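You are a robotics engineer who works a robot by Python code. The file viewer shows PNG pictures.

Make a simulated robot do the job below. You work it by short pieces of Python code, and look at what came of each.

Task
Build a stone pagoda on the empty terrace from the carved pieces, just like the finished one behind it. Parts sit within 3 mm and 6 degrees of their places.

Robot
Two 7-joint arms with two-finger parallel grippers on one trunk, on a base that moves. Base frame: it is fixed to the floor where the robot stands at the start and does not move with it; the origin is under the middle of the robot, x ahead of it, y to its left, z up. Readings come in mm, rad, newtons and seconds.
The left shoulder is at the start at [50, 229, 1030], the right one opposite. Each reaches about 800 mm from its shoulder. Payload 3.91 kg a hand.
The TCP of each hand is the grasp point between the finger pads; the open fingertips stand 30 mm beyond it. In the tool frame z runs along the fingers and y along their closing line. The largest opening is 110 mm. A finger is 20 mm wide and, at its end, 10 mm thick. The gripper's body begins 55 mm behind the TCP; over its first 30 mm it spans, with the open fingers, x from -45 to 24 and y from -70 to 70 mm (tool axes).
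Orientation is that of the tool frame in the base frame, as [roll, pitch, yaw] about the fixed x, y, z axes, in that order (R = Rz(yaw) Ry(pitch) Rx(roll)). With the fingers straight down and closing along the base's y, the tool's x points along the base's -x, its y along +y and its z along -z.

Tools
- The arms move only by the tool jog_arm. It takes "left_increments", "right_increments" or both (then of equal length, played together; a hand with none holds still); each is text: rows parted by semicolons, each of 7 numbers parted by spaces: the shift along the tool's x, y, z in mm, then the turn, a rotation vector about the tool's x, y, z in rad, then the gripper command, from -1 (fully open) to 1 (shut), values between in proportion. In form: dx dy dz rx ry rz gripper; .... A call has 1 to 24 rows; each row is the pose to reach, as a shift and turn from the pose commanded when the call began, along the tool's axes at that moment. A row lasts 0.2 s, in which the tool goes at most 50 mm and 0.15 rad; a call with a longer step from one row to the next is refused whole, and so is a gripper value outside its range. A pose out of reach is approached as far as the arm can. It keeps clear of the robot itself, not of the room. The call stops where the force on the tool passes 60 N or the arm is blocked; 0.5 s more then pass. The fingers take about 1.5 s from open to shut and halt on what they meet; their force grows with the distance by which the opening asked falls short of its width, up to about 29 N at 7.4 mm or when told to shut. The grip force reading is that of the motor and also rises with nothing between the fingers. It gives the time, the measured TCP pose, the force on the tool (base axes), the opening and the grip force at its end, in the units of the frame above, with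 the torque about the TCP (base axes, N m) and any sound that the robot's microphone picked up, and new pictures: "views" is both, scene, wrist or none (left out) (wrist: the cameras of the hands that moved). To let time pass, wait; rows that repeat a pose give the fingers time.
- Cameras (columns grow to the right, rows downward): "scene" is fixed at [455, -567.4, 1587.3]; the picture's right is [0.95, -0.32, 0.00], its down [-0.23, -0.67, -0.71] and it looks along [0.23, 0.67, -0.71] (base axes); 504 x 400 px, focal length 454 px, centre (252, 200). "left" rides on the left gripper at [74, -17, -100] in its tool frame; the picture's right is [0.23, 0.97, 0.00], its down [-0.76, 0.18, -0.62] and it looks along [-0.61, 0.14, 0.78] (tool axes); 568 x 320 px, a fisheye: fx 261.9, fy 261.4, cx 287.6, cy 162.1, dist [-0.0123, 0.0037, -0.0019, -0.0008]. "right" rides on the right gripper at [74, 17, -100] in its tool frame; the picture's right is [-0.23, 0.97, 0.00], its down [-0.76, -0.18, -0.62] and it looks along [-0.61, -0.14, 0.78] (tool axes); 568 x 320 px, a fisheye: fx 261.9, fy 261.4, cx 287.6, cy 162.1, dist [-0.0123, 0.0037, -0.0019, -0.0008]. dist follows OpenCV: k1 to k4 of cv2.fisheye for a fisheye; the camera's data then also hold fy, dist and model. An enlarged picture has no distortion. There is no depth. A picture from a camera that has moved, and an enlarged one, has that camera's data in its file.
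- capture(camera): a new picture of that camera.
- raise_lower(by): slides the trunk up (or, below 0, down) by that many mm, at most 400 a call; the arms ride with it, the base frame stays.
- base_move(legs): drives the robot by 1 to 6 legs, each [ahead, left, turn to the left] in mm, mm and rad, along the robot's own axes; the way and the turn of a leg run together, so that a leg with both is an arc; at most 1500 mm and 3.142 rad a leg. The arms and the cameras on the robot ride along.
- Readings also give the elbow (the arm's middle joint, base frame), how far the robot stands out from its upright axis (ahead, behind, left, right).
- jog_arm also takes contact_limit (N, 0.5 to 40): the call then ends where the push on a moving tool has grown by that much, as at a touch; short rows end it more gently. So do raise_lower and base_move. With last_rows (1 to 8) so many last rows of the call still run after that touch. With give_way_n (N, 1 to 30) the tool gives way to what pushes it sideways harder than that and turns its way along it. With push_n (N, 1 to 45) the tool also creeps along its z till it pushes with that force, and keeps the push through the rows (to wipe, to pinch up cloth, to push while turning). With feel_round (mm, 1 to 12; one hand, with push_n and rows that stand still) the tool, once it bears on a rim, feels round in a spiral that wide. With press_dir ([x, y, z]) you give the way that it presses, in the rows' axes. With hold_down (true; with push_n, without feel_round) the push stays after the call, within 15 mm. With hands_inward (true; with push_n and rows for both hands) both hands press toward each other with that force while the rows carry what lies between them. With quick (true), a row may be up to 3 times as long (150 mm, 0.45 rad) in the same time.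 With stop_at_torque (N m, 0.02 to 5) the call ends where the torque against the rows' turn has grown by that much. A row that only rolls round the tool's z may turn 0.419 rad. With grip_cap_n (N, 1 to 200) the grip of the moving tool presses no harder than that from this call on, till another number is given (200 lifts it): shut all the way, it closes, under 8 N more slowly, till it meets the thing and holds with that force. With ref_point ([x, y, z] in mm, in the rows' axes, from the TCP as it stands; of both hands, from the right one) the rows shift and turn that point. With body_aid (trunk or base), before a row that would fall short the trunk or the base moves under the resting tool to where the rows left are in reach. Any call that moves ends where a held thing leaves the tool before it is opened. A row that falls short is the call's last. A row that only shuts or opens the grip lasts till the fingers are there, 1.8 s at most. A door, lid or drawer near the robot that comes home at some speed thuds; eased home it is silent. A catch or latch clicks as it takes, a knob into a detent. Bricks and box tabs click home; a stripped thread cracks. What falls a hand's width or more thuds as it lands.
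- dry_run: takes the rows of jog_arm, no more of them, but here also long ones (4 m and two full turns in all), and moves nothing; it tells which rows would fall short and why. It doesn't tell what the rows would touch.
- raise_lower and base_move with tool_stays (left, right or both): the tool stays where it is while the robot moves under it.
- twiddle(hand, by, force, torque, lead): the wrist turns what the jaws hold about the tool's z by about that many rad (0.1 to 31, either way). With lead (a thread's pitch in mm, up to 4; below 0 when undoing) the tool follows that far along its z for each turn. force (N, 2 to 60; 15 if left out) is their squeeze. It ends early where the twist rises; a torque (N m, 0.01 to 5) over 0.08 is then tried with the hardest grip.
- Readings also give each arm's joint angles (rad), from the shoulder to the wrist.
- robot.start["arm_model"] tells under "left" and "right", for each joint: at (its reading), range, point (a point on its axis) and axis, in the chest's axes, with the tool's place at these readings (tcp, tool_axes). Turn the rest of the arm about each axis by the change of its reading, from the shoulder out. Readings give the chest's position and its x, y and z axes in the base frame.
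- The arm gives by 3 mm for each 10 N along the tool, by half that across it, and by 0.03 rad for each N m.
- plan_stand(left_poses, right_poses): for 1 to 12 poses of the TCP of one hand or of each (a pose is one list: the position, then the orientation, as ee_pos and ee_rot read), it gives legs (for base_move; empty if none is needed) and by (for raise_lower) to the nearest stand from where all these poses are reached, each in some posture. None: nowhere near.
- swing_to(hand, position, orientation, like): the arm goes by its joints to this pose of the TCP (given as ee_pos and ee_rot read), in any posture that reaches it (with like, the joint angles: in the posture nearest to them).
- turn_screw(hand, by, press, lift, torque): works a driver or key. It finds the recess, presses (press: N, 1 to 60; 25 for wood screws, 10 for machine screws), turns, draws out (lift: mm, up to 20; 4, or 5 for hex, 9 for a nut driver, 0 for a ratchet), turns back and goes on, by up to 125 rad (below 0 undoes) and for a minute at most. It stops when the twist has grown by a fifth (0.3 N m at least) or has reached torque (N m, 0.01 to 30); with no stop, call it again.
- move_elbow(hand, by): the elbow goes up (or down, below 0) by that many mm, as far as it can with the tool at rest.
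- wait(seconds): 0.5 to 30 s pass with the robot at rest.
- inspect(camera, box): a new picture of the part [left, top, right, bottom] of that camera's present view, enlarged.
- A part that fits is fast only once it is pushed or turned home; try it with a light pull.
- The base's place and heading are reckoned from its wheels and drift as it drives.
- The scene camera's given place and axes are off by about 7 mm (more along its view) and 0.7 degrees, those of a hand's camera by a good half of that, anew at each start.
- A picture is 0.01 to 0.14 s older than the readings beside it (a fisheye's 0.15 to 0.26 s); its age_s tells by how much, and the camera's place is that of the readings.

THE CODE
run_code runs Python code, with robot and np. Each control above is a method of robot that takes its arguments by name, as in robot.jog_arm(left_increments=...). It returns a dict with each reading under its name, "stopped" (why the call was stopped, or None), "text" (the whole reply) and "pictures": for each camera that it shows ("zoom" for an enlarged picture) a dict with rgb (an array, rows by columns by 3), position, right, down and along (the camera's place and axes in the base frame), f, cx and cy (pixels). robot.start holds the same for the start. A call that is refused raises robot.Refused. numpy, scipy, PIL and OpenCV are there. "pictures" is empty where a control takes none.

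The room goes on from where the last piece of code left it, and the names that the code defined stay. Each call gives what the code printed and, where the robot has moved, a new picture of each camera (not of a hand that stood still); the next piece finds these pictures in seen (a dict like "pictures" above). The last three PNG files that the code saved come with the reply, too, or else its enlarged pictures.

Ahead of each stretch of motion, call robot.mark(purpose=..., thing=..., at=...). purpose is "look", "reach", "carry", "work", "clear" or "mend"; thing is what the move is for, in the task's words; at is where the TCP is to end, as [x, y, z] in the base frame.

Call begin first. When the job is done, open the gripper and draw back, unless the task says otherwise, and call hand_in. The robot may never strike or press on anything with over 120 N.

Request:
begin()

```text
The code runs in /workdir/runs/start0.
t: 0.0
left_ee_pos: [502.5, 215.7, 1083.4]
left_ee_rot: [-3.141, 0.0, 3.141]
left_contact_force: [0.5, 0.9, 0.4]
left_wrist_torque: [0.01, 0.0, 0.01]
left_gripper_width: 110.0
left_finger_force: 0.0
left_joint angles: [1.993, 0.595, -1.449, 1.271, 1.822, -2.011, 0.756]
left_elbow: [292.4, 388.1, 1144.0]
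right_ee_pos: [395.2, -129.9, 1016.3]
right_ee_rot: [-3.141, 0.001, -3.141]
right_contact_force: [0.0, -0.5, 1.9]
right_wrist_torque: [-0.02, 0.0, -0.03]
right_gripper_width: 109.9
right_finger_force: 0.0
right_joint angles: [1.705, 0.59, -1.15, 1.843, -1.309, 2.011, -1.806]
right_elbow: [314.1, -386.5, 1074.0]
trunk travel left (down, up): [-250.0, 253.0]
robot x, y, heading: [-2.1, -1.3, 0.003]
stands out: [551.0, 295.0, 452.0, 454.0]
chest position: [-0.5, 0.2, 1028.9]
chest axes: [[1.0, 0.0, 0.0], [0.0, 1.0, 0.0], [0.0, 0.0, 1.0]]
at 0 s; pictures: scene, right, left
```

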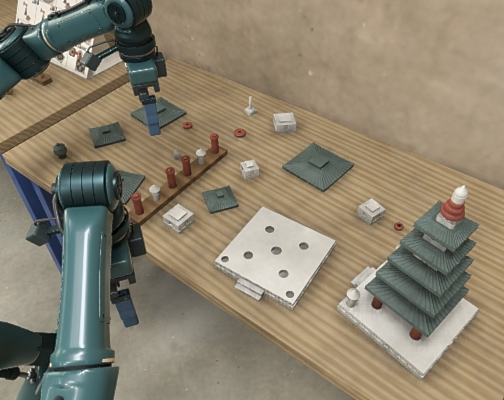

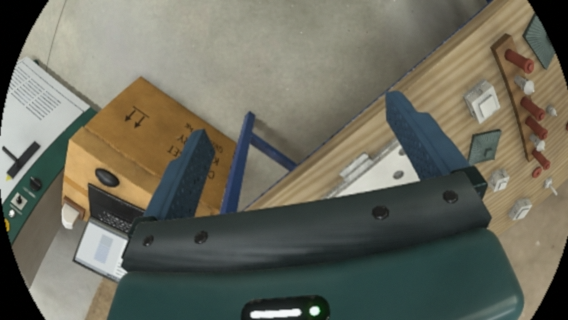

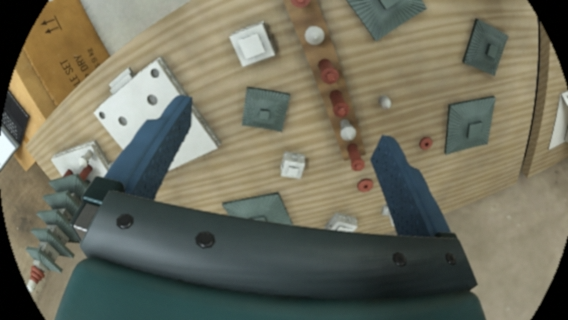

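```python
from PIL import Image
import os, json
print(robot.start.keys())
for k,v in robot.start['pictures'].items():
    print(k, {a:(b if a!='rgb' else b.shape) for a,b in v.items()})
r=robot.inspect(camera='scene', box=[330,170,500,390])
print(r.keys()); print({a:(b if a!='rgb' else b.shape) for a,b in r['pictures']['zoom'].items()})
r=robot.inspect(camera='scene', box=[200,190,350,320])
r=robot.inspect(camera='scene', box=[110,110,270,240])
print(robot.start['arm_model'])
```

```text
dict_keys(['stopped', 'text', 't', 'left_ee_pos', 'left_ee_rot', 'left_contact_force', 'left_wrist_torque', 'left_gripper_width', 'left_finger_force', 'left_joint angles', 'left_elbow', 'right_ee_pos', 'right_ee_rot', 'right_contact_force', 'right_wrist_torque', 'right_gripper_width', 'right_finger_force', 'right_joint angles', 'right_elbow', 'trunk travel left (down, up)', 'robot x, y, heading', 'stands out', 'chest position', 'chest axes', 'pictures', 'arm_model'])
scene {'position': array([ 455. , -567.4, 1587.3]), 'right': array([ 0.9475, -0.3196,  0.    ]), 'down': array([-0.2258, -0.6692, -0.7079]), 'along': array([ 0.2263,  0.6708, -0.7063]), 'f': 453.5, 'cx': 252.0, 'cy': 200.0, 'age_s': 0.08, 'rgb': (400, 504, 3)}
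right {'position': array([ 323.3, -111.9, 1116.9]), 'right': array([2.269e-01, 9.739e-01, 4.000e-04]), 'down': array([ 0.762 , -0.1778,  0.6226]), 'along': array([ 0.6065, -0.1409, -0.7825]), 'f': 261.9, 'cx': 287.6, 'cy': 162.1, 'fy': 261.4, 'dist': array([-0.0123,  0.0037, -0.0019, -0.0008]), 'model': 'fisheye', 'age_s': 0.186, 'rgb': (320, 568, 3)}
left {'position': array([ 429.1,  197.9, 1183.8]), 'right': array([-2.289e-01,  9.735e-01,  2.000e-04]), 'down': array([0.7615, 0.1789, 0.623 ]), 'along': array([ 0.6065,  0.1427, -0.7823]), 'f': 261.9, 'cx': 287.6, 'cy': 162.1, 'fy': 261.4, 'dist': array([-0.0123,  0.0037, -0.0019, -0.0008]), 'model': 'fisheye', 'age_s': 0.199, 'rgb': (320, 568, 3)}
dict_keys(['stopped', 'text', '1.82 times; it has an f, cx and cy of its own', 'pictures'])
{'position': array([ 455. , -567.4, 1587.3]), 'right': array([ 0.9475, -0.3196,  0.    ]), 'down': array([-0.2258, -0.6692, -0.7079]), 'along': array([ 0.2263,  0.6708, -0.7063]), 'f': 824.5, 'cx': 45.8, 'cy': 54.5, 'age_s': 0.08, 'rgb': (400, 504, 3)}
{'left': {'at': [1.99369, 0.59463, -1.4481, 1.2706, 1.82177, -2.0101, 0.75503], 'range': [[-1.15192, 2.96706], [-0.40143, 2.56563], [-2.56563, 2.56563], [0.03491, 2.51327], [-2.86234, 2.86234], [-2.00713, 2.00713], [-3.00197, 3.00197]], 'point': [[50.0, 164.6, 0.0], [50.0, 229.0, 0.0], [120.3, 281.1, 31.6], [293.3, 386.2, 112.2], [368.4, 342.3, 157.5], [502.9, 215.9, 244.2], [502.9, 215.8, 189.2]], 'axis': [[0.0, -1.0, 0.0], [-0.4104, 0.0, 0.9119], [-0.7554, -0.5602, -0.34], [0.4699, -0.1015, -0.8769], [-0.6597, 0.6197, -0.4252], [-0.6849, -0.7287, 0.0005], [0.0004, 0.0003, 1.0]], 'slides': [False, False, False, False, False, False, False], 'tcp': [502.9, 215.8, 54.2], 'tool_axes': [[-1.0, -0.0007, 0.0004], [-0.0007, 1.0, -0.0003], [-0.0004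, -0.0003, -1.0]]}, 'right': {'at': [1.70484, 0.59062, -1.15052, 1.84237, -1.30952, 2.00992, -1.80694], 'range': [[-1.15192, 2.96706], [-0.40143, 2.56563], [-2.56563, 2.56563], [0.03491, 2.51327], [-2.86234, 2.86234], [-2.00713, 2.00713], [-3.00197, 3.00197]], 'point': [[50.0, -164.6, 0.0], [50.0, -229.0, 0.0], [126.6, -280.8, 10.3], [314.2, -386.4, 43.9], [352.8, -308.6, 89.4], [396.0, -129.1, 176.1], [396.0, -129.1, 121.1]], 'axis': [[0.0, -1.0, 0.0], [0.1337, 0.0, -0.991], [0.8232, -0.5568, 0.111], [-0.3472, -0.339, 0.8744], [0.2119, 0.8799, 0.4252], [-0.9722, 0.2341, 0.0], [0.0, 0.0001, -1.0]], 'slides': [False, False, False, False, False, False, False], 'tcp': [396.0, -129.1, -13.9], 'tool_axes': [[-1.0, 0.0001, 0.0], [0.0001, 1.0, 0.0001], [0.0, 0.0001, -1.0]]}}
at 0 s; pictures: 002_zoom.png, 003_zoom.png, 004_zoom.png
```

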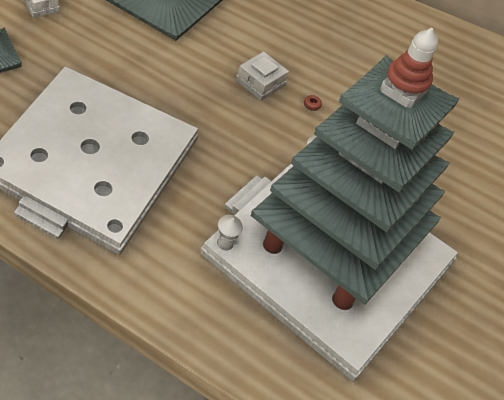

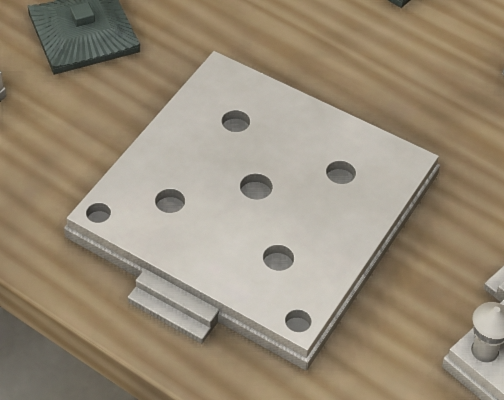

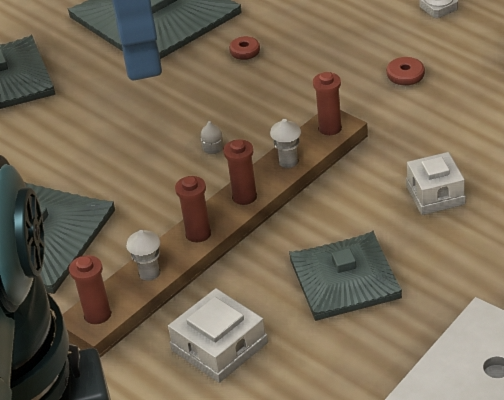

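```python
Z={}
def zoom(name,cam,box):
    r=robot.inspect(camera=cam, box=box)
    Z[name]=r['pictures']['zoom']
    return Z[name]
zoom('m_top','scene',[410,180,494,247])
zoom('m_mid','scene',[385,225,485,305])
zoom('m_bot','scene',[335,255,435,345])
```

```text
at 0 s; pictures: 005_zoom.png, 006_zoom.png, 007_zoom.png
```

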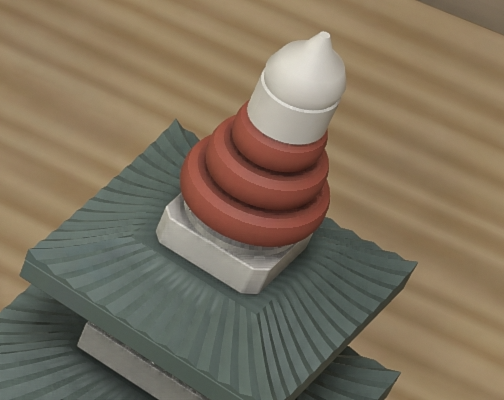

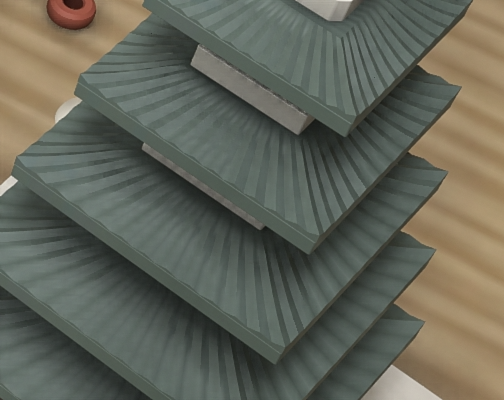

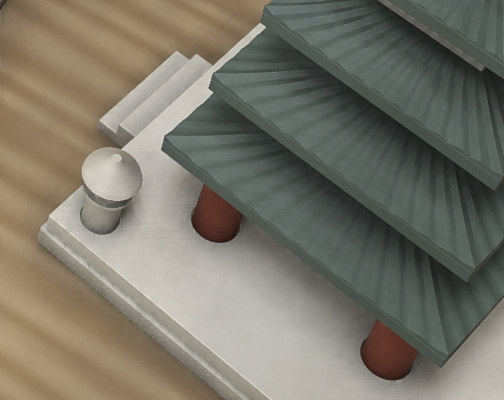

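```python
zoom('a','scene',[220,85,304,152])
zoom('b','scene',[275,135,359,202])
zoom('c','scene',[340,185,424,252])
```

```text
at 0 s; pictures: 008_zoom.png, 009_zoom.png, 010_zoom.png
```

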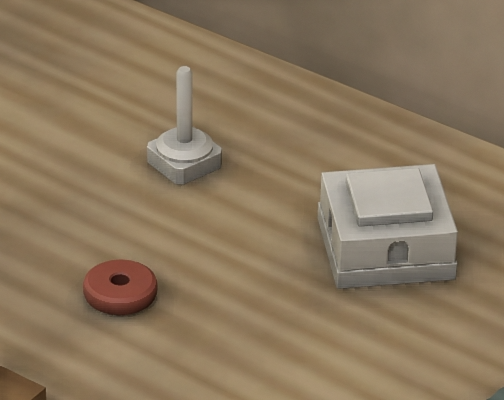

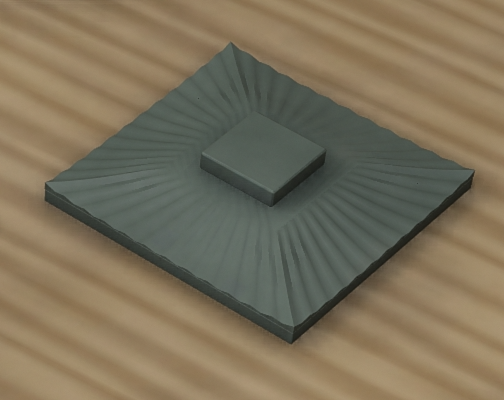

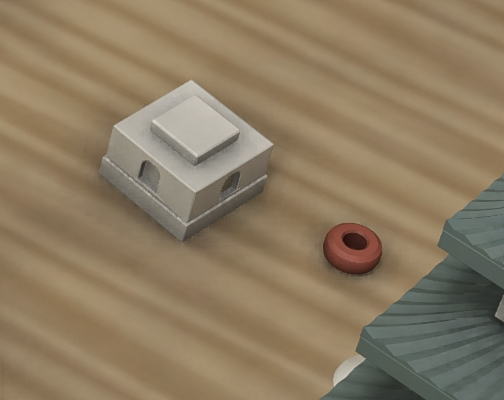

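```python
zoom('d','scene',[40,100,140,180])
zoom('e','scene',[125,85,225,165])
zoom('f','scene',[160,155,265,240])
```

```text
at 0 s; pictures: 011_zoom.png, 012_zoom.png, 013_zoom.png
```

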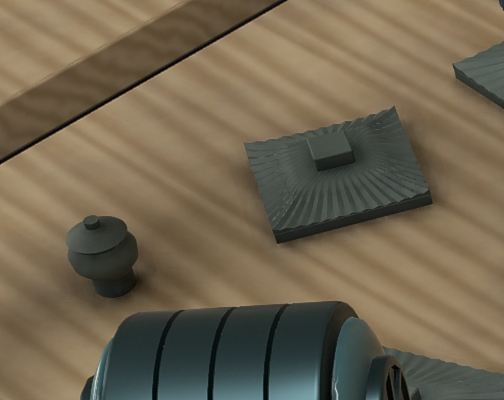

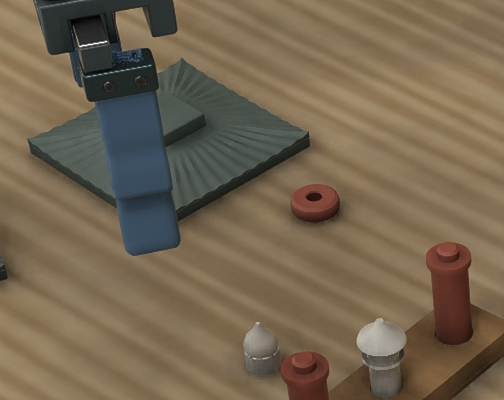

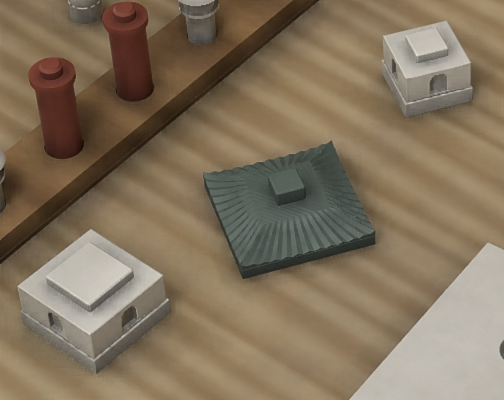

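```python
zoom('l1','left',[0,120,140,300])
zoom('l2','left',[200,0,400,140])
zoom('l3','left',[370,0,560,170])
for k in ['l1','l2','l3']: print({a:(b if a!='rgb' else b.shape) for a,b in Z[k].items()})
```

```text
{'position': array([ 429.1,  197.9, 1183.8]), 'right': array([-2.289e-01,  9.735e-01,  2.000e-04]), 'down': array([0.7615, 0.1789, 0.623 ]), 'along': array([ 0.6065,  0.1427, -0.7823]), 'f': 132.4, 'cx': 283.8, 'cy': 283.8, 'age_s': 0.199, 'rgb': (568, 568, 3)}
{'position': array([ 429.1,  197.9, 1183.8]), 'right': array([-2.289e-01,  9.735e-01,  2.000e-04]), 'down': array([0.7615, 0.1789, 0.623 ]), 'along': array([ 0.6065,  0.1427, -0.7823]), 'f': 600.2, 'cx': 243.9, 'cy': 543.4, 'age_s': 0.199, 'rgb': (568, 568, 3)}
{'position': array([ 429.1,  197.9, 1183.8]), 'right': array([-2.289e-01,  9.735e-01,  2.000e-04]), 'down': array([0.7615, 0.1789, 0.623 ]), 'along': array([ 0.6065,  0.1427, -0.7823]), 'f': 258.7, 'cx': 13.0, 'cy': 554.6, 'age_s': 0.199, 'rgb': (568, 568, 3)}
at 0 s; pictures: 014_zoom.png, 015_zoom.png, 016_zoom.png
```

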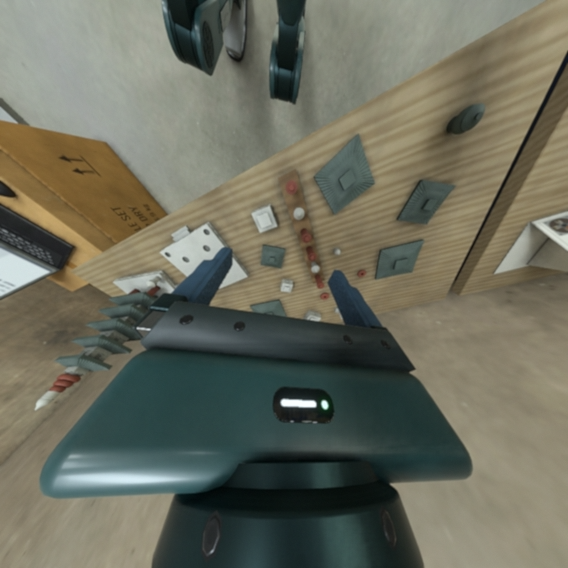

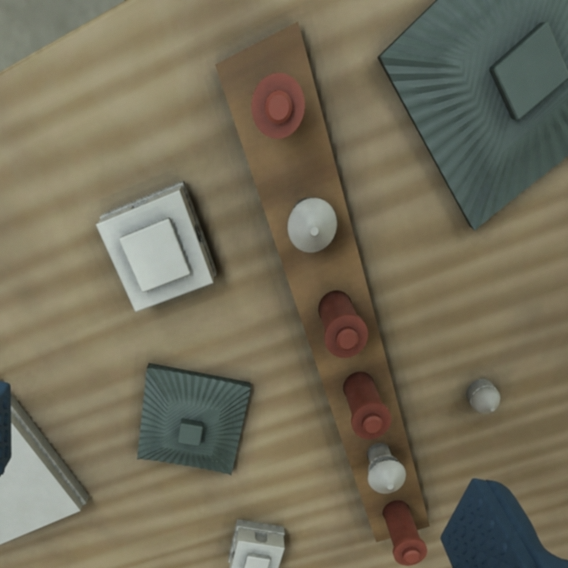

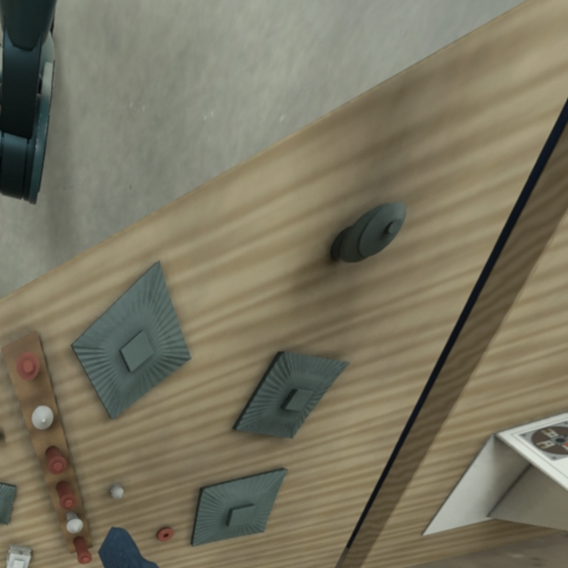

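```python
zoom('l4','left',[55,140,115,200])
zoom('l5','left',[30,175,95,260])
zoom('l6','left',[90,55,230,175])
for k in ['l4','l5','l6']: print({a:(b if a!='rgb' else b.shape) for a,b in Z[k].items() if a in('f','cx','cy')})
```

```text
{'f': 1172.2, 'cx': 1482.1, 'cy': 232.9}
{'f': 728.3, 'cx': 1233.4, 'cy': 26.7}
{'f': 702.8, 'cx': 725.3, 'cy': 458.9}
at 0 s; pictures: 017_zoom.png, 018_zoom.png, 019_zoom.png
```

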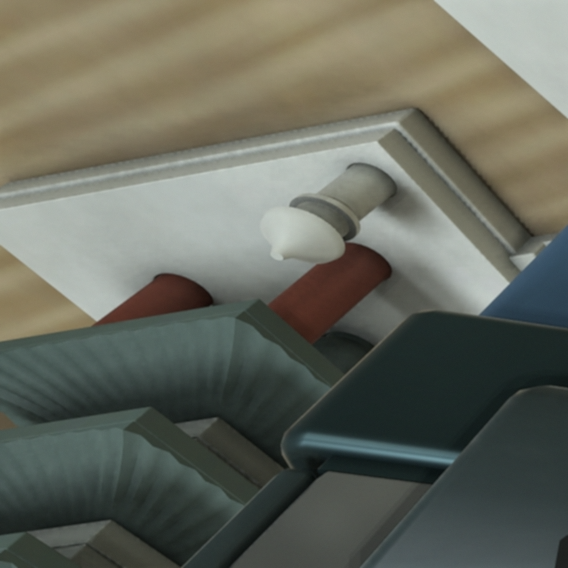

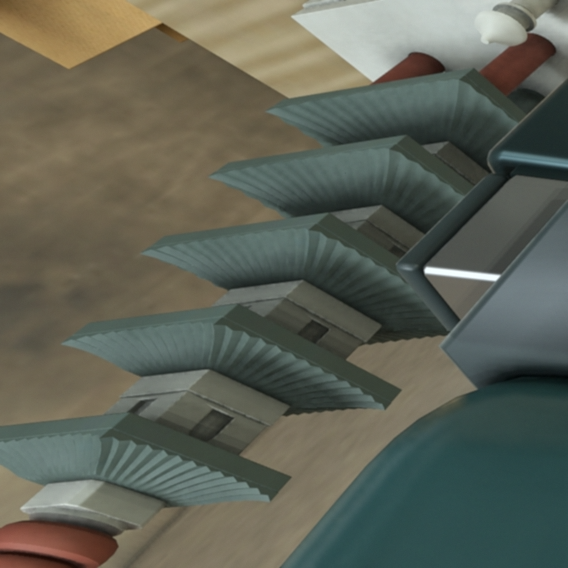

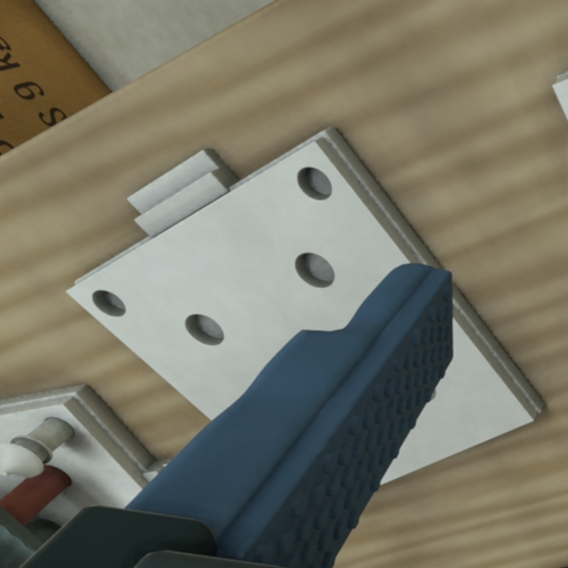

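```python
import cv2
from scipy.spatial.transform import Rotation as Rot
from scipy.optimize import least_squares
np.set_printoptions(precision=2, suppress=True, linewidth=150)
def Rm(p): return np.stack([p['right'],p['down'],p['along']],1)
def ray(p,u,v):
    if p.get('model')=='fisheye':
        K=np.array([[p['f'],0,p['cx']],[0,p['fy'],p['cy']],[0,0,1]])
        xy=cv2.fisheye.undistortPoints(np.array([[[u,v]]],float),K,np.array(p['dist'],float))[0,0]
    else: xy=np.array([(u-p['cx'])/p['f'],(v-p['cy'])/p['f']])
    d=Rm(p)@np.array([xy[0],xy[1],1]); return np.array(p['position'],float), d/np.linalg.norm(d)
def onz(p,u,v,z):
    o,d=ray(p,u,v); return o+d*(z-o[2])/d[2]
def tri(obs):
    A=np.zeros((3,3));b=np.zeros(3);rs=[]
    for p,u,v in obs:
        o,d=ray(p,u,v);M=np.eye(3)-np.outer(d,d);A+=M;b+=M@o;rs.append((o,M))
    X=np.linalg.solve(A,b)
    return X,[round(float(np.linalg.norm(M@(X-o))),1) for o,M in rs]
def proj(p,X):
    X=np.atleast_2d(X); c=(X-p['position'])@Rm(p)
    if p.get('model')=='fisheye':
        r=np.hypot(c[:,0],c[:,1]); th=np.arctan2(r,c[:,2]); k=p['dist']
        td=th*(1+k[0]*th**2+k[1]*th**4+k[2]*th**6+k[3]*th**8)
        return np.stack([p['f']*td*c[:,0]/r+p['cx'],p['fy']*td*c[:,1]/r+p['cy']],1)
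    return np.stack([p['f']*c[:,0]/c[:,2]+p['cx'],p['f']*c[:,1]/c[:,2]+p['cy']],1)
ter=zoom('ter','scene',[200,190,350,320])
rack=zoom('rack','scene',[110,110,270,240])
l6=Z['l6'];l2=Z['l2']
print('lanL',tri([(ter,98,213),(l6,314,183)]))
print('lanR',tri([(ter,298,321),(l6,109,303)]))
print('pFL',tri([(ter,170,201),(l6,314,270)]))
print('pFR',tri([(ter,278,258),(l6,205,330)]))
print('cornerBL',tri([(ter,214,52),(l6,535,420)]))
print('pil1',tri([(rack,86,261),(l2,279,105)]))
print('lan1',tri([(rack,143,232),(l2,314,231)]))
print('pil2',tri([(rack,191,181),(l2,347,338)]))
print('pil3',tri([(rack,238,145),(l2,373,424)]))
print('pil4',tri([(rack,327,77),(l2,411,555)]))
print('roof5 corner',tri([(Z['f'],243,277),(l2,148,364)]), tri([(Z['f'],374,233),(l2,138,459)]))
print(robot.start['pictures']['scene']['rgb'].dtype)
```

```text
lanL (array([590.34,  17.55, 811.23]), [1.0, 1.0])
lanR (array([ 689.87, -107.61,  809.21]), [0.9, 0.9])
pFL (array([640.9 ,  11.46, 810.96]), [1.3, 1.3])
pFR (array([695.72, -57.05, 809.58]), [0.9, 0.9])
cornerBL (array([718.43, 138.58, 810.13]), [2.3, 2.3])
pil1 (array([439.85, 215.56, 868.01]), [1.3, 1.3])
lan1 (array([485.31, 246.59, 855.66]), [1.8, 1.8])
pil2 (array([529.48, 277.63, 868.18]), [3.1, 3.1])
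pil3 (array([574.42, 310.01, 866.77]), [3.2, 3.2])
pil4 (array([665.94, 374.51, 864.35]), [5.0, 5.0])
roof5 corner (array([597.95, 171.6 , 794.59]), [1.8, 1.8]) (array([669.11, 174.47, 800.36]), [1.8, 1.8])
uint8
at 0 s; pictures: 020_zoom.png, 021_zoom.png
```

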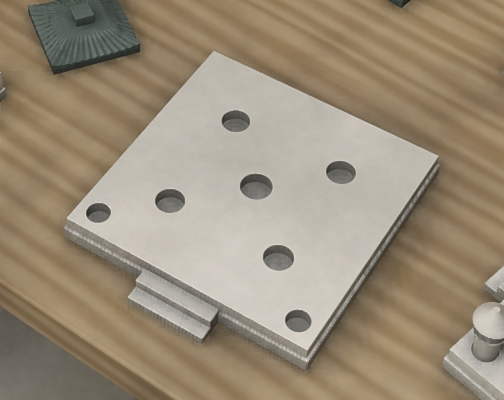

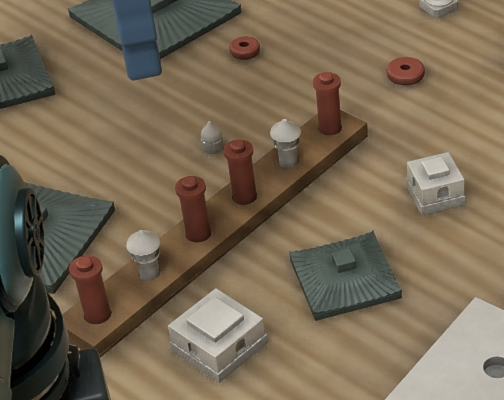

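```python
S=robot.start['pictures']['scene']
def quad(p,pts,z,name=''):
    P=np.array([onz(p,u,v,z) for u,v in pts]); c=P.mean(0)
    sides=[np.linalg.norm(P[i]-P[(i+1)%len(P)]) for i in range(len(P))]
    ang=[np.degrees(np.arctan2(*(P[(i+1)%len(P)]-P[i])[[1,0]]))%90 for i in range(len(P))]
    print(name,c,np.array(sides),np.array(ang)); return P
quad(ter,[(67,219),(214,52),(439,156),(308,348)],810,'terrace')
for n,(u,v) in dict(lanL=(98,213),lanR=(298,321),FL=(170,201),FR=(278,258),BL=(236,121),BR=(341,172),C=(256,186)).items(): print(n,onz(ter,u,v,810))
quad(Z['b'],[(45,183),(232,42),(475,169),(293,327)],800,'roofA')
quad(Z['b'],[(201,153),(254,112),(326,151),(274,193)],820,'roofA top')
quad(Z['e'],[(28,139),(183,58),(310,132),(160,222)],800,'roofB')
quad(Z['d'],[(244,143),(395,106),(432,193),(277,231)],800,'roofC')
quad(Z['f'],[(203,172),(331,141),(374,232),(242,266)],800,'roofD')
quad(Z['f'],[(18,287),(91,230),(163,275),(93,335)],820,'st1')
quad(Z['a'],[(321,172),(435,164),(456,232),(341,240)],820,'st2')
quad(Z['c'],[(113,126),(191,80),(273,144),(194,192)],820,'st3')
quad(Z['f'],[(383,35),(445,21),(470,63),(407,78)],820,'st4')
print('roofE', [onz(Z['l3'],u,v,800) for u,v in [(72,346),(159,262),(190,357),(111,418)]])
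print('urn',onz(Z['d'],115,285,790),tri([(Z['d'],92,220),(Z['l3'],391,229)]))
print('cap',onz(Z['e'],262,364,790))
print('ringM',onz(Z['e'],314,197,798),'ringL',onz(Z['a'],120,279,798),'ringS',onz(Z['c'],355,241,798))
print('spire',onz(Z['a'],185,163,790))
print('table edge',[onz(S,u,v,790) for u,v in [(3,157),(150,257),(360,398),(504,195),(200,70)]])
print('model terr',[onz(S,u,v,810) for u,v in [(337,307),(423,373),(478,310)]])
```

```text
terrace [704.81   5.62 810.  ] [192.81 192.24 191.62 191.14] [38.42 38.27 38.09 38.63]
lanL [591.55  18.9  810.  ]
lanR [ 690.55 -107.63  810.  ]
FL [642.45  12.88 810.  ]
FR [696.51 -56.82 810.  ]
BL [712.27  68.22 810.  ]
BR [766.71  -1.39 810.  ]
C [704.49   6.12 810.  ]
roofA [918.07 250.69 800.  ] [138.14 136.14 138.48 136.56] [28.96 28.61 29.14 28.47]
roofA top [914.4  244.47 820.  ] [38.65 39.59 38.28 39.66] [28.69 28.26 28.79 28.79]
roofB [558.94 630.58 800.  ] [121.85 122.   120.81 125.85] [29.34 28.48 31.18 29.  ]
roofC [398.32 571.29 800.  ] [88.54 93.25 86.89 91.5 ] [6.08 5.88 4.92 6.92]
roofD [634.9  212.72 800.  ] [71.48 73.25 71.01 73.55] [1.12 1.06 1.36 1.43]
st1 [523.48 170.1  820.  ] [50.32 50.11 49.8  51.35] [32.8  32.81 34.22 33.4 ]
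st2 [899.02 449.02 820.  ] [57.37 57.95 56.12 57.69] [78.33 77.77 78.06 79.02]
st3 [960.74  46.95 820.  ] [44.11 43.96 44.19 43.75] [17.28 16.91 17.01 16.8 ]
st4 [735.37 283.78 820.  ] [36.51 38.25 36.52 38.58] [0.7  2.18 1.21 2.15]
roofE [array([411.25, 263.77, 800.  ]), array([329.98, 324.32, 800.  ]), array([388.9 , 402.95, 800.  ]), array([469.75, 341.94, 800.  ])]
urn [270.36 515.01 790.  ] (array([279.62, 484.22, 852.93]), [4.3, 4.3])
cap [567.8  411.05 790.  ]
ringM [628.04 543.38 798.  ] ringL [764.27 459.27 798.  ] ringS [1006.67   -6.97  798.  ]
spire [829.45 554.32 790.  ]
table edge [array([115.05, 567.38, 790.  ]), array([439.77,  92.85, 790.  ]), array([ 732.47, -329.86,  790.  ]), array([1317.13,    3.99,  790.  ]), array([743.88, 856.98, 790.  ])]
model terr [array([ 767.06, -164.2 ,  810.  ]), array([ 851.02, -332.54,  810.  ]), array([1024.88, -258.25,  810.  ])]
at 0 s; pictures: none, as the robot has not moved
```

```python
zoom('r1','right',[0,0,568,320])
zoom('r2','right',[180,0,400,220])
zoom('s1','scene',[0,130,250,400])
for k in ['r1','r2']: print({a:(b if a!='rgb' else b.shape) for a,b in Z[k].items() if a in('f','cx','cy')})
pi=np.pi
def P(x,y,z,yaw): return [x,y,z,pi,0,pi+np.radians(yaw)]
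for name,p in dict(spire=P(829,554,830,35),st2=P(899,449,830,35),roofA=P(915,245,840,29),ter=P(704,6,900,38)).items():
    for side in ['left_poses','right_poses']:
        try:
            r=robot.plan_stand(**{side:[p]}); print(name,side,r['text'])
        except Exception as e: print(name,e)
```

```text
{'f': 132.4, 'cx': 283.8, 'cy': 283.8}
{'f': 539.7, 'cx': 276.6, 'cy': 429.2}
spire left_poses legs: [[225.0, 75.0, 0.0], [0.0, 0.0, -1.047]]
by: 0.0
spire right_poses legs: [[150.0, 150.0, 0.0], [0.0, 0.0, 1.571]]
by: -100.0
st2 left_poses legs: [[225.0, 75.0, 0.0], [0.0, 0.0, -1.047]]
by: 0.0
st2 right_poses legs: None
by: None
roofA left_poses legs: [[300.0, -75.0, 0.0], [0.0, 0.0, -0.524]]
by: 0.0
roofA right_poses legs: [[225.0, 0.0, 0.0], [0.0, 0.0, 1.571]]
by: 0.0
ter left_poses legs: [[225.0, 0.0, 0.0]]
by: 0.0
ter right_poses legs: [[225.0, 0.0, 0.0]]
by: 0.0
at 0 s; pictures: scene, 022_zoom.png, 023_zoom.png, 024_zoom.png
```

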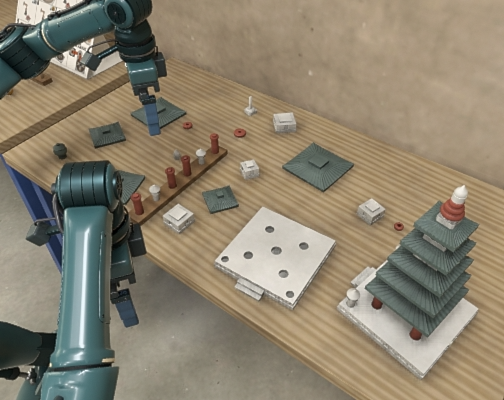

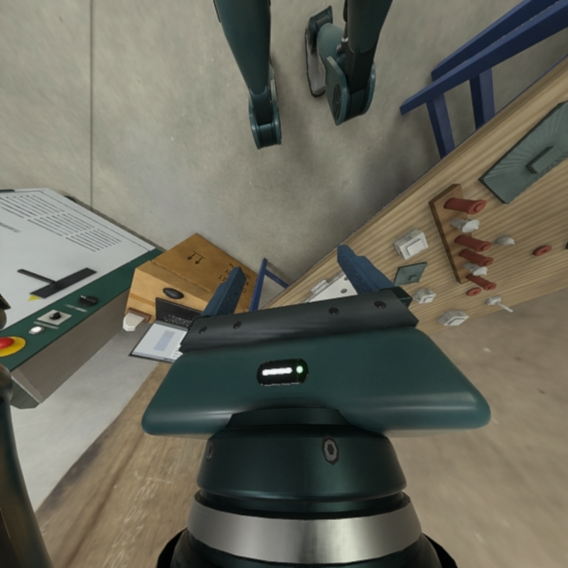

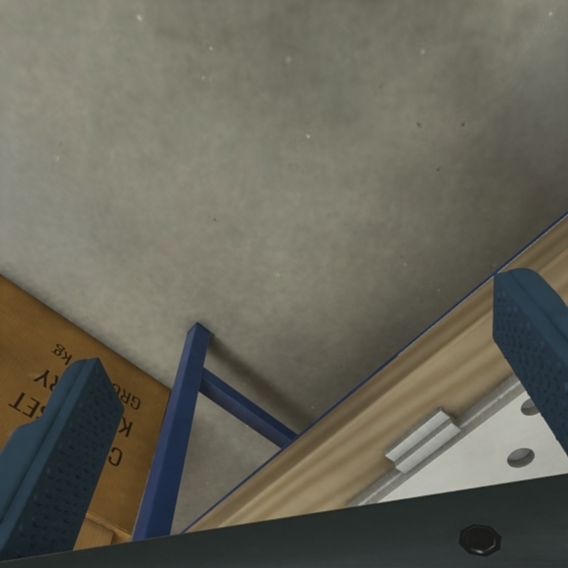

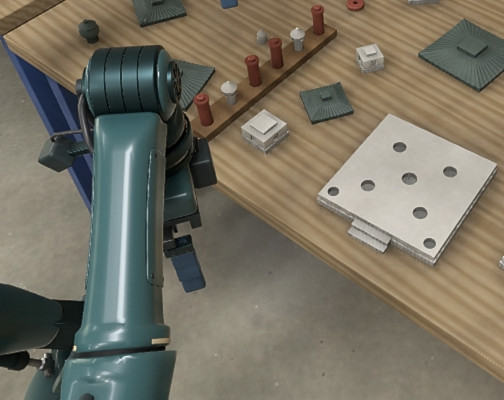

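```python
import time
AM=robot.start['arm_model']
def fk(side,q):
    m=AM[side]; R=np.eye(3); t=np.zeros(3); pts=[];axs=[]
    for i in range(7):
        p=np.array(m['point'][i]); a=np.array(m['axis'][i]); a=a/np.linalg.norm(a)
        pts.append(R@p+t); axs.append(R@a)
        Ri=Rot.from_rotvec(a*(q[i]-m['at'][i])).as_matrix()
        t=R@(p-Ri@p)+t; R=R@Ri
    return R@np.array(m['tcp'])+t, R@np.array(m['tool_axes']).T, np.array(pts), np.array(axs)
print(fk('left',np.zeros(7)))
r=robot.dry_run(left_increments='0 0 200 0 0 0 -1; -150 -300 200 0 0 0 -1; -400 -300 200 0 0 0 -1')
print(r)
print('model tip',tri([(Z['m_top'],325,35),(Z['l1'],36,408)]))
l5=Z['l5']
for n,a,b in [('r5 FLcorner',(Z['m_top'],27,251),(l5,104,433)),('r5 other',(Z['m_top'],176,120),(l5,271,501)),('r4',(Z['m_mid'],80,76),(l5,218,321)),('r3',(Z['m_mid'],17,158),(l5,309,228)),('r2',(Z['m_bot'],213,75),(l5,391,148)),('r1',(Z['m_bot'],165,136),(l5,464,80))]:
    print(n,tri([a,b]))
print('knees',tri([(Z['r1'],266,135),(Z['l1'],205,62)]),tri([(Z['r1'],350,110),(Z['l1'],285,90)]))
```

```text
(array([  50.06,  228.9 , -799.92]), array([[-1., -0.,  0.],
       [-0.,  1., -0.],
       [-0., -0., -1.]]), array([[  50.  ,  164.6 ,    0.  ],
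       [  50.  ,  229.  ,    0.  ],
       [  49.97,  228.98,  -93.03],
       [  69.97,  229.02, -309.99],
       [  49.93,  228.99, -406.  ],
       [  49.92,  228.93, -609.92],
       [  50.  ,  228.88, -664.92]]), array([[ 0., -1.,  0.],
       [ 1.,  0.,  0.],
       [-0.,  0.,  1.],
       [ 0., -1.,  0.],
       [ 0.,  0.,  1.],
       [ 0., -1.,  0.],
       [-0.,  0.,  1.]]))
{'stopped': None, 'text': 'left hand would fall short: row 2, 3 (row 2: the arm is stretched; short by 87.0 mm and 0.0 rad; no clear posture reaches the last pose from here; it does with the base 318.0 mm ahead and -318.0 to the left; with body_aid the robot looks for a place from which the rows are in reach)', 'left hand would fall short': 'row 2, 3 (row 2: the arm is stretched; short by 87.0 mm and 0.0 rad; no clear posture reaches the last pose from here; it does with the base 318.0 mm ahead and -318.0 to the left; with body_aid the robot looks for a place from which the rows are in reach)', 'pictures': {}}
model tip (array([ 902.38, -209.17, 1132.09]), [2.3, 2.3])
r5 FLcorner (array([ 854.52, -189.69, 1051.52]), [1.4, 1.4])
r5 other (array([ 920.96, -160.9 , 1052.81]), [1.1, 1.1])
r4 (array([ 844.21, -185.45, 1006.22]), [1.1, 1.1])
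r3 (array([ 833.16, -181.69,  962.24]), [1.1, 1.1])
r2 (array([ 822.65, -177.21,  917.07]), [0.8, 0.8])
r1 (array([ 812.84, -171.92,  871.66]), [0.6, 0.6])
knees (array([ 173.97, -151.33,  316.73]), [2.1, 2.1]) (array([196.62, 146.67, 405.13]), [2.0, 2.0])
at 0 s; pictures: scene
```

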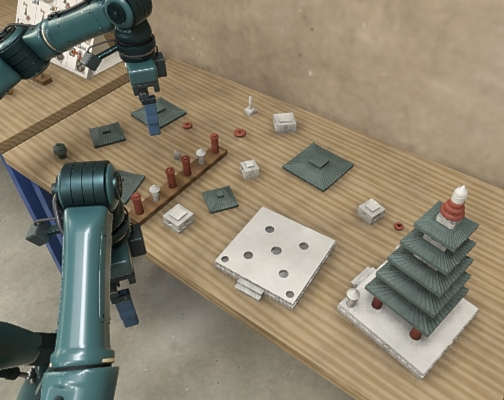

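```python
zoom('p1','scene',[122,178,172,218])
zoom('u1','scene',[42,136,78,165])
zoom('h1','scene',[240,220,316,284])
for k in ['p1','u1','h1']: print({a:(b if a!='rgb' else b.shape) for a,b in Z[k].items() if a in('f','cx','cy')})
```

```text
{'f': 4534.9, 'cx': 1302.0, 'cy': 220.0}
{'f': 6255.0, 'cx': 2900.3, 'cy': 882.8}
{'f': 2834.3, 'cx': 89.5, 'cy': -125.0}
at 0 s; pictures: 036_zoom.png, 037_zoom.png, 038_zoom.png
```

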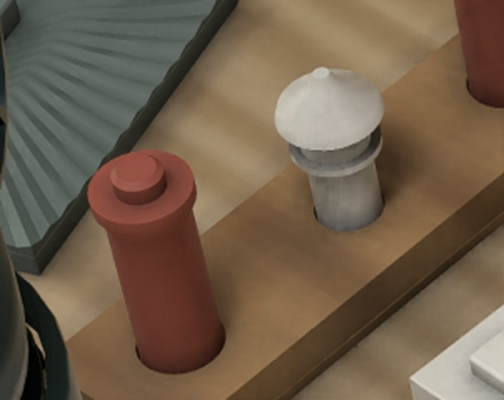

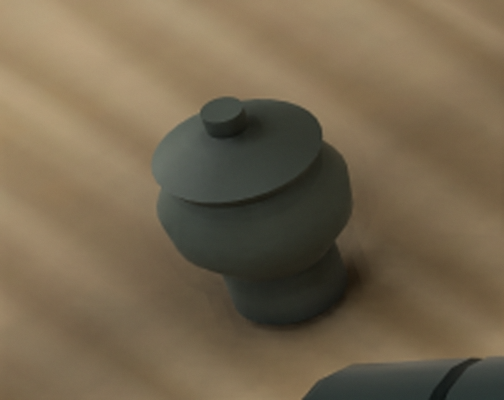

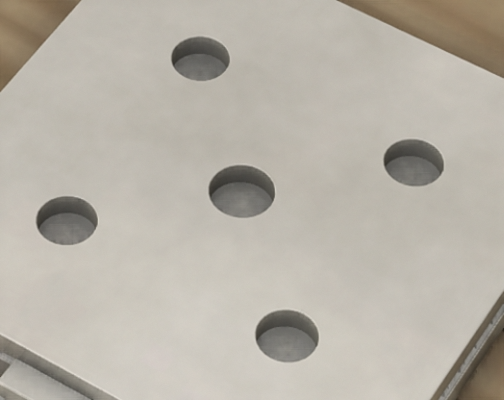

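```python
zoom('r3','right',[490,40,550,100])
zoom('r4','right',[460,75,505,125])
zoom('r5','right',[485,160,565,225])
for k in ['r3','r4','r5']: print({a:(b if a!='rgb' else b.shape) for a,b in Z[k].items() if a in('f','cx','cy')})
```

```text
{'f': 309.9, 'cx': -96.7, 'cy': 664.4}
{'f': 1456.6, 'cx': -1144.3, 'cy': 750.9}
{'f': 579.8, 'cx': -549.4, 'cy': 161.1}
at 0 s; pictures: 039_zoom.png, 040_zoom.png, 041_zoom.png
```

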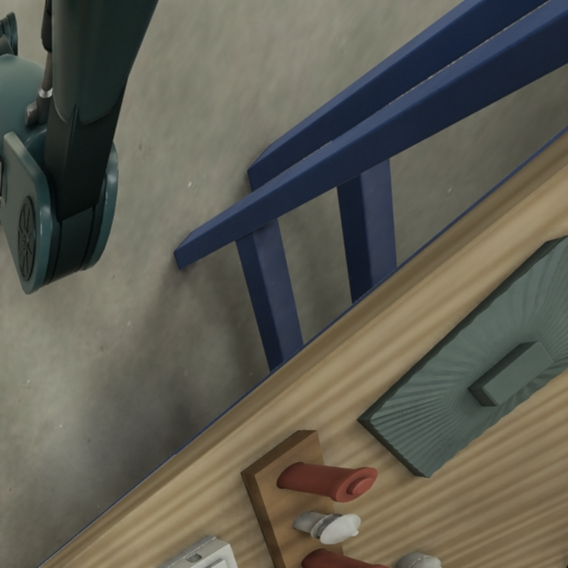

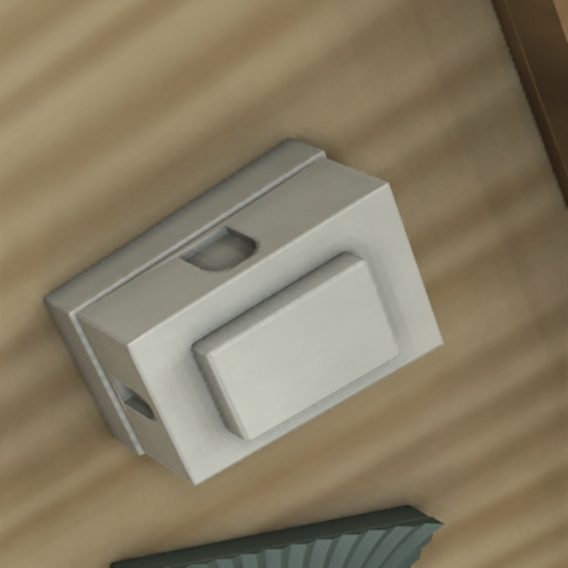

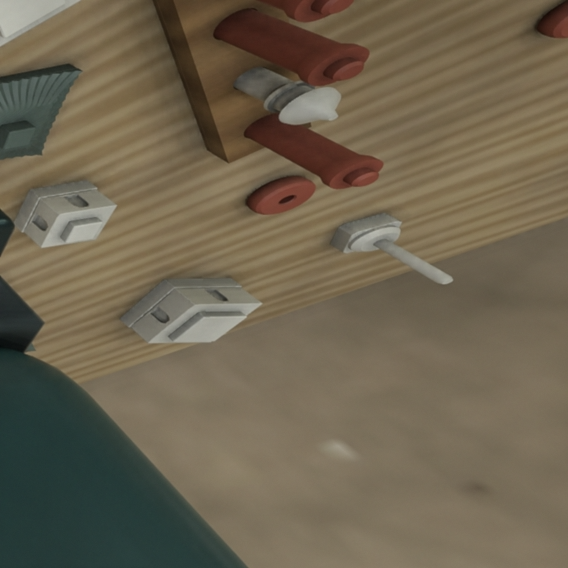

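```python
TA=np.radians(35); U=np.array([np.cos(TA),np.sin(TA)]); V=np.array([-np.sin(TA),np.cos(TA)])
def uv(p): return np.array([np.dot(p[:2],U),np.dot(p[:2],V)])
def xy(u,v): return u*U+v*V
def Rz(a): return Rot.from_euler('z',a,degrees=True).as_matrix()
def Rtool(yaw,tilt=0):
    # fingers down, camera on the near side when looking along yaw; tilt>0: fingers lean forward
    return Rz(yaw)@Rot.from_euler('y',-tilt,degrees=True).as_matrix()@np.diag([-1.,1,-1])
def pose(p,R): return list(map(float,p))+list(map(float,Rot.from_matrix(R).as_euler('xyz')))
print(Rtool(0,20))
def ask(ps):
    t=time.time(); r=robot.plan_stand(left_poses=ps); legs=r['legs']; 
    if legs is None: return None
    b=np.array([-2.1,-1.3]); h=0
    for l in legs:
        b=b+Rz(np.degrees(h))[:2,:2]@np.array(l[:2]); h+=l[2]
    sh=b+Rz(np.degrees(h))[:2,:2]@np.array([50,229])
    return legs,r['by'],'base uv',uv(b),'head',round(np.degrees(h)),'sh uv',uv(sh),round(time.time()-t,1)
for tl in [15,25,35]:
    ps=[pose([829,554,830],Rtool(45,tl)),pose([899,449,830],Rtool(35,tl)),pose([915,245,850],Rtool(29)),pose([559,630,850],Rtool(29)),pose([1007,-7,825],Rtool(-10,tl)),pose([704,6,1140],Rtool(0)),pose([523,170,830],Rtool(33))]
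    print(tl,ask(ps))
```

```text
[[-0.94  0.    0.34]
 [ 0.    1.    0.  ]
 [-0.34  0.   -0.94]]
15 None
25 None
35 None
at 0 s; pictures: scene
```

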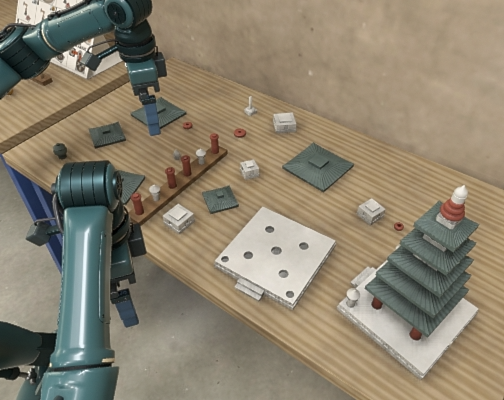

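```python
def probe(b,h,tz):
    R=Rz(h); ls=[];rs=[]
    for s,L in[(1,ls),(-1,rs)]:
        for d,Rt in [((590,0,0),Rtool(0)),((0,s*590,0),Rtool(s*90)),((400,0,-440),Rtool(0)),((120,0,585),Rtool(0,150))]:
            w=np.array([50,s*229,0])+np.array(d)
            p=w+Rt[:,2]*190
            L.append(pose(R@p+np.array([b[0],b[1],tz]),R@Rt))
    r=robot.plan_stand(left_poses=ls,right_poses=rs)
    return r['legs'],r['by']
t=time.time()
print(probe((0,0),0,1030),time.time()-t)
print(probe((150,0),-30,1230),time.time()-t)
print(probe((225,0),0,1230),time.time()-t)
print(probe((225,75),0,1230),time.time()-t)
print(probe((300,-75),-30,1230),time.time()-t)
```

```text
(None, None) 0.2615177631378174
(None, None) 0.5151722431182861
(None, None) 0.7704441547393799
(None, None) 1.0266215801239014
(None, None) 1.2811484336853027
at 0 s; pictures: scene
```

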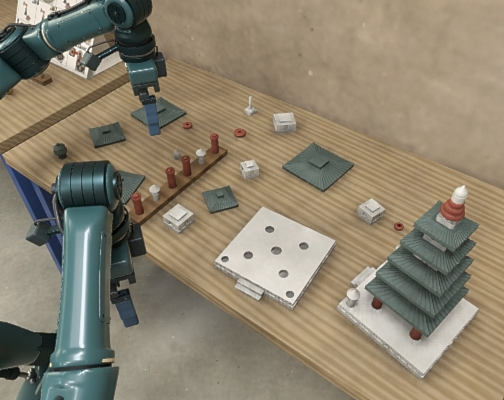

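```python
for d in [500,540,570,590,605]:
    print(d,ask([pose([50,229+d,900],Rtool(90))]))
res=[]
for z in [850,1250]:
  for v in [-300,-200,-100,0]:
    for u in [800,860,920,960,1000]:
        r=ask([pose([*xy(u,v),z],Rtool(35))])
        print(z,v,u,r and r[1:-1])
```

```text
500 ([[0.0, 75.0, 0.0]], 0.0, 'base uv', array([40.55, 61.58]), 'head', 0, 'sh uv', array([212.86, 220.48]), 0.3)
540 ([[0.0, 75.0, 0.0]], 0.0, 'base uv', array([40.55, 61.58]), 'head', 0, 'sh uv', array([212.86, 220.48]), 0.3)
570 ([[0.0, 150.0, 0.0]], 0.0, 'base uv', array([ 83.57, 123.01]), 'head', 0, 'sh uv', array([255.88, 281.92]), 0.3)
590 ([[0.0, 150.0, 0.0]], 0.0, 'base uv', array([ 83.57, 123.01]), 'head', 0, 'sh uv', array([255.88, 281.92]), 0.3)
605 ([[0.0, 150.0, 0.0]], 0.0, 'base uv', array([ 83.57, 123.01]), 'head', 0, 'sh uv', array([255.88, 281.92]), 0.3)
850 -300 800 (0.0, 'base uv', array([ 200.26, -233.37]), 'head', 0, 'sh uv', array([372.57, -74.46]))
850 -300 860 (-100.0, 'base uv', array([ 218.68, -337.82]), 'head', 0, 'sh uv', array([ 390.99, -178.92]))
850 -300 920 (0.0, 'base uv', array([ 200.26, -233.37]), 'head', -30, 'sh uv', array([ 428.96, -182.  ]))
850 -300 960 (0.0, 'base uv', array([ 200.26, -233.37]), 'head', -30, 'sh uv', array([ 428.96, -182.  ]))
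850 -300 1000 (0.0, 'base uv', array([224.86, -67.48]), 'head', -60, 'sh uv', array([ 448.65, -137.2 ]))
850 -200 800 (0.0, 'base uv', array([ 200.26, -233.37]), 'head', 0, 'sh uv', array([372.57, -74.46]))
850 -200 860 (0.0, 'base uv', array([ 200.26, -233.37]), 'head', 0, 'sh uv', array([372.57, -74.46]))
850 -200 920 (0.0, 'base uv', array([ 200.26, -233.37]), 'head', -30, 'sh uv', array([ 428.96, -182.  ]))
850 -200 960 (0.0, 'base uv', array([224.86, -67.48]), 'head', -60, 'sh uv', array([ 448.65, -137.2 ]))
850 -200 1000 (0.0, 'base uv', array([224.86, -67.48]), 'head', -60, 'sh uv', array([ 448.65, -137.2 ]))
850 -100 800 (0.0, 'base uv', array([ 181.84, -128.92]), 'head', 0, 'sh uv', array([354.15,  29.99]))
850 -100 860 (0.0, 'base uv', array([ 200.26, -233.37]), 'head', 0, 'sh uv', array([372.57, -74.46]))
850 -100 920 (0.0, 'base uv', array([ 200.26, -233.37]), 'head', -30, 'sh uv', array([ 428.96, -182.  ]))
850 -100 960 (0.0, 'base uv', array([224.86, -67.48]), 'head', -60, 'sh uv', array([ 448.65, -137.2 ]))
850 -100 1000 (0.0, 'base uv', array([224.86, -67.48]), 'head', -60, 'sh uv', array([ 448.65, -137.2 ]))
850 0 800 (0.0, 'base uv', array([163.43, -24.46]), 'head', 0, 'sh uv', array([335.73, 134.45]))
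850 0 860 (0.0, 'base uv', array([163.43, -24.46]), 'head', -15, 'sh uv', array([371.01,  84.39]))
850 0 920 (-100.0, 'base uv', array([206.44,  36.98]), 'head', -30, 'sh uv', array([435.14,  88.35]))
850 0 960 (-100.0, 'base uv', array([206.44,  36.98]), 'head', -30, 'sh uv', array([435.14,  88.35]))
850 0 1000 (-100.0, 'base uv', array([206.44,  36.98]), 'head', -30, 'sh uv', array([435.14,  88.35]))
1250 -300 800 (200.0, 'base uv', array([ 138.83, -190.35]), 'head', -30, 'sh uv', array([ 367.52, -138.98]))
1250 -300 860 (200.0, 'base uv', array([ 181.84, -128.92]), 'head', -60, 'sh uv', array([ 405.63, -198.64]))
1250 -300 920 (200.0, 'base uv', array([ 181.84, -128.92]), 'head', -60, 'sh uv', array([ 405.63, -198.64]))
1250 -300 960 None
1250 -300 1000 None
1250 -200 800 (200.0, 'base uv', array([ 138.83, -190.35]), 'head', -30, 'sh uv', array([ 367.52, -138.98]))
1250 -200 860 (200.0, 'base uv', array([ 181.84, -128.92]), 'head', -60, 'sh uv', array([ 405.63, -198.64]))
1250 -200 920 (200.0, 'base uv', array([ 181.84, -128.92]), 'head', -60, 'sh uv', array([ 405.63, -198.64]))
1250 -200 960 None
1250 -200 1000 None
1250 -100 800 (200.0, 'base uv', array([ 138.83, -190.35]), 'head', -15, 'sh uv', array([346.41, -81.5 ]))
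1250 -100 860 (200.0, 'base uv', array([ 181.84, -128.92]), 'head', -60, 'sh uv', array([ 405.63, -198.64]))
1250 -100 920 (200.0, 'base uv', array([ 181.84, -128.92]), 'head', -60, 'sh uv', array([ 405.63, -198.64]))
1250 -100 960 None
1250 -100 1000 None
1250 0 800 (200.0, 'base uv', array([145.01,  79.99]), 'head', -30, 'sh uv', array([373.7 , 131.37]))
1250 0 860 (200.0, 'base uv', array([188.03, 141.43]), 'head', -60, 'sh uv', array([411.81,  71.71]))
1250 0 920 (200.0, 'base uv', array([188.03, 141.43]), 'head', -60, 'sh uv', array([411.81,  71.71]))
1250 0 960 None
1250 0 1000 None
at 0 s; pictures: scene
```

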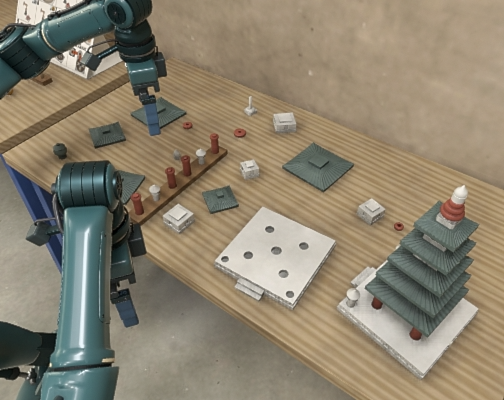

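```python
best={}
rng=np.random.default_rng(0)
for i in range(220):
    z=rng.choice([850,1000,1100,1150,1200,1250]); v=rng.uniform(-450,150); u=rng.uniform(780,980)
    r=ask([pose([*xy(u,v),z],Rtool(35))])
    if r:
        best.setdefault((r[1],r[5]),set()).add(round(r[3][0]))
for k in sorted(best): print(k,sorted(best[k]))
```

```text
(0.0, -60) [219, 225]
(0.0, -30) [182, 200]
(0.0, -15) [157, 163, 182]
(0.0, 0) [163, 182, 200]
(100.0, -60) [200, 206, 219]
(100.0, -30) [163, 176, 182]
(100.0, -15) [163, 176]
(100.0, 0) [157, 163, 182]
(200.0, -60) [157, 163, 182, 188]
(200.0, -30) [120, 139, 145]
(200.0, -15) [120, 139, 145]
at 0 s; pictures: scene
```

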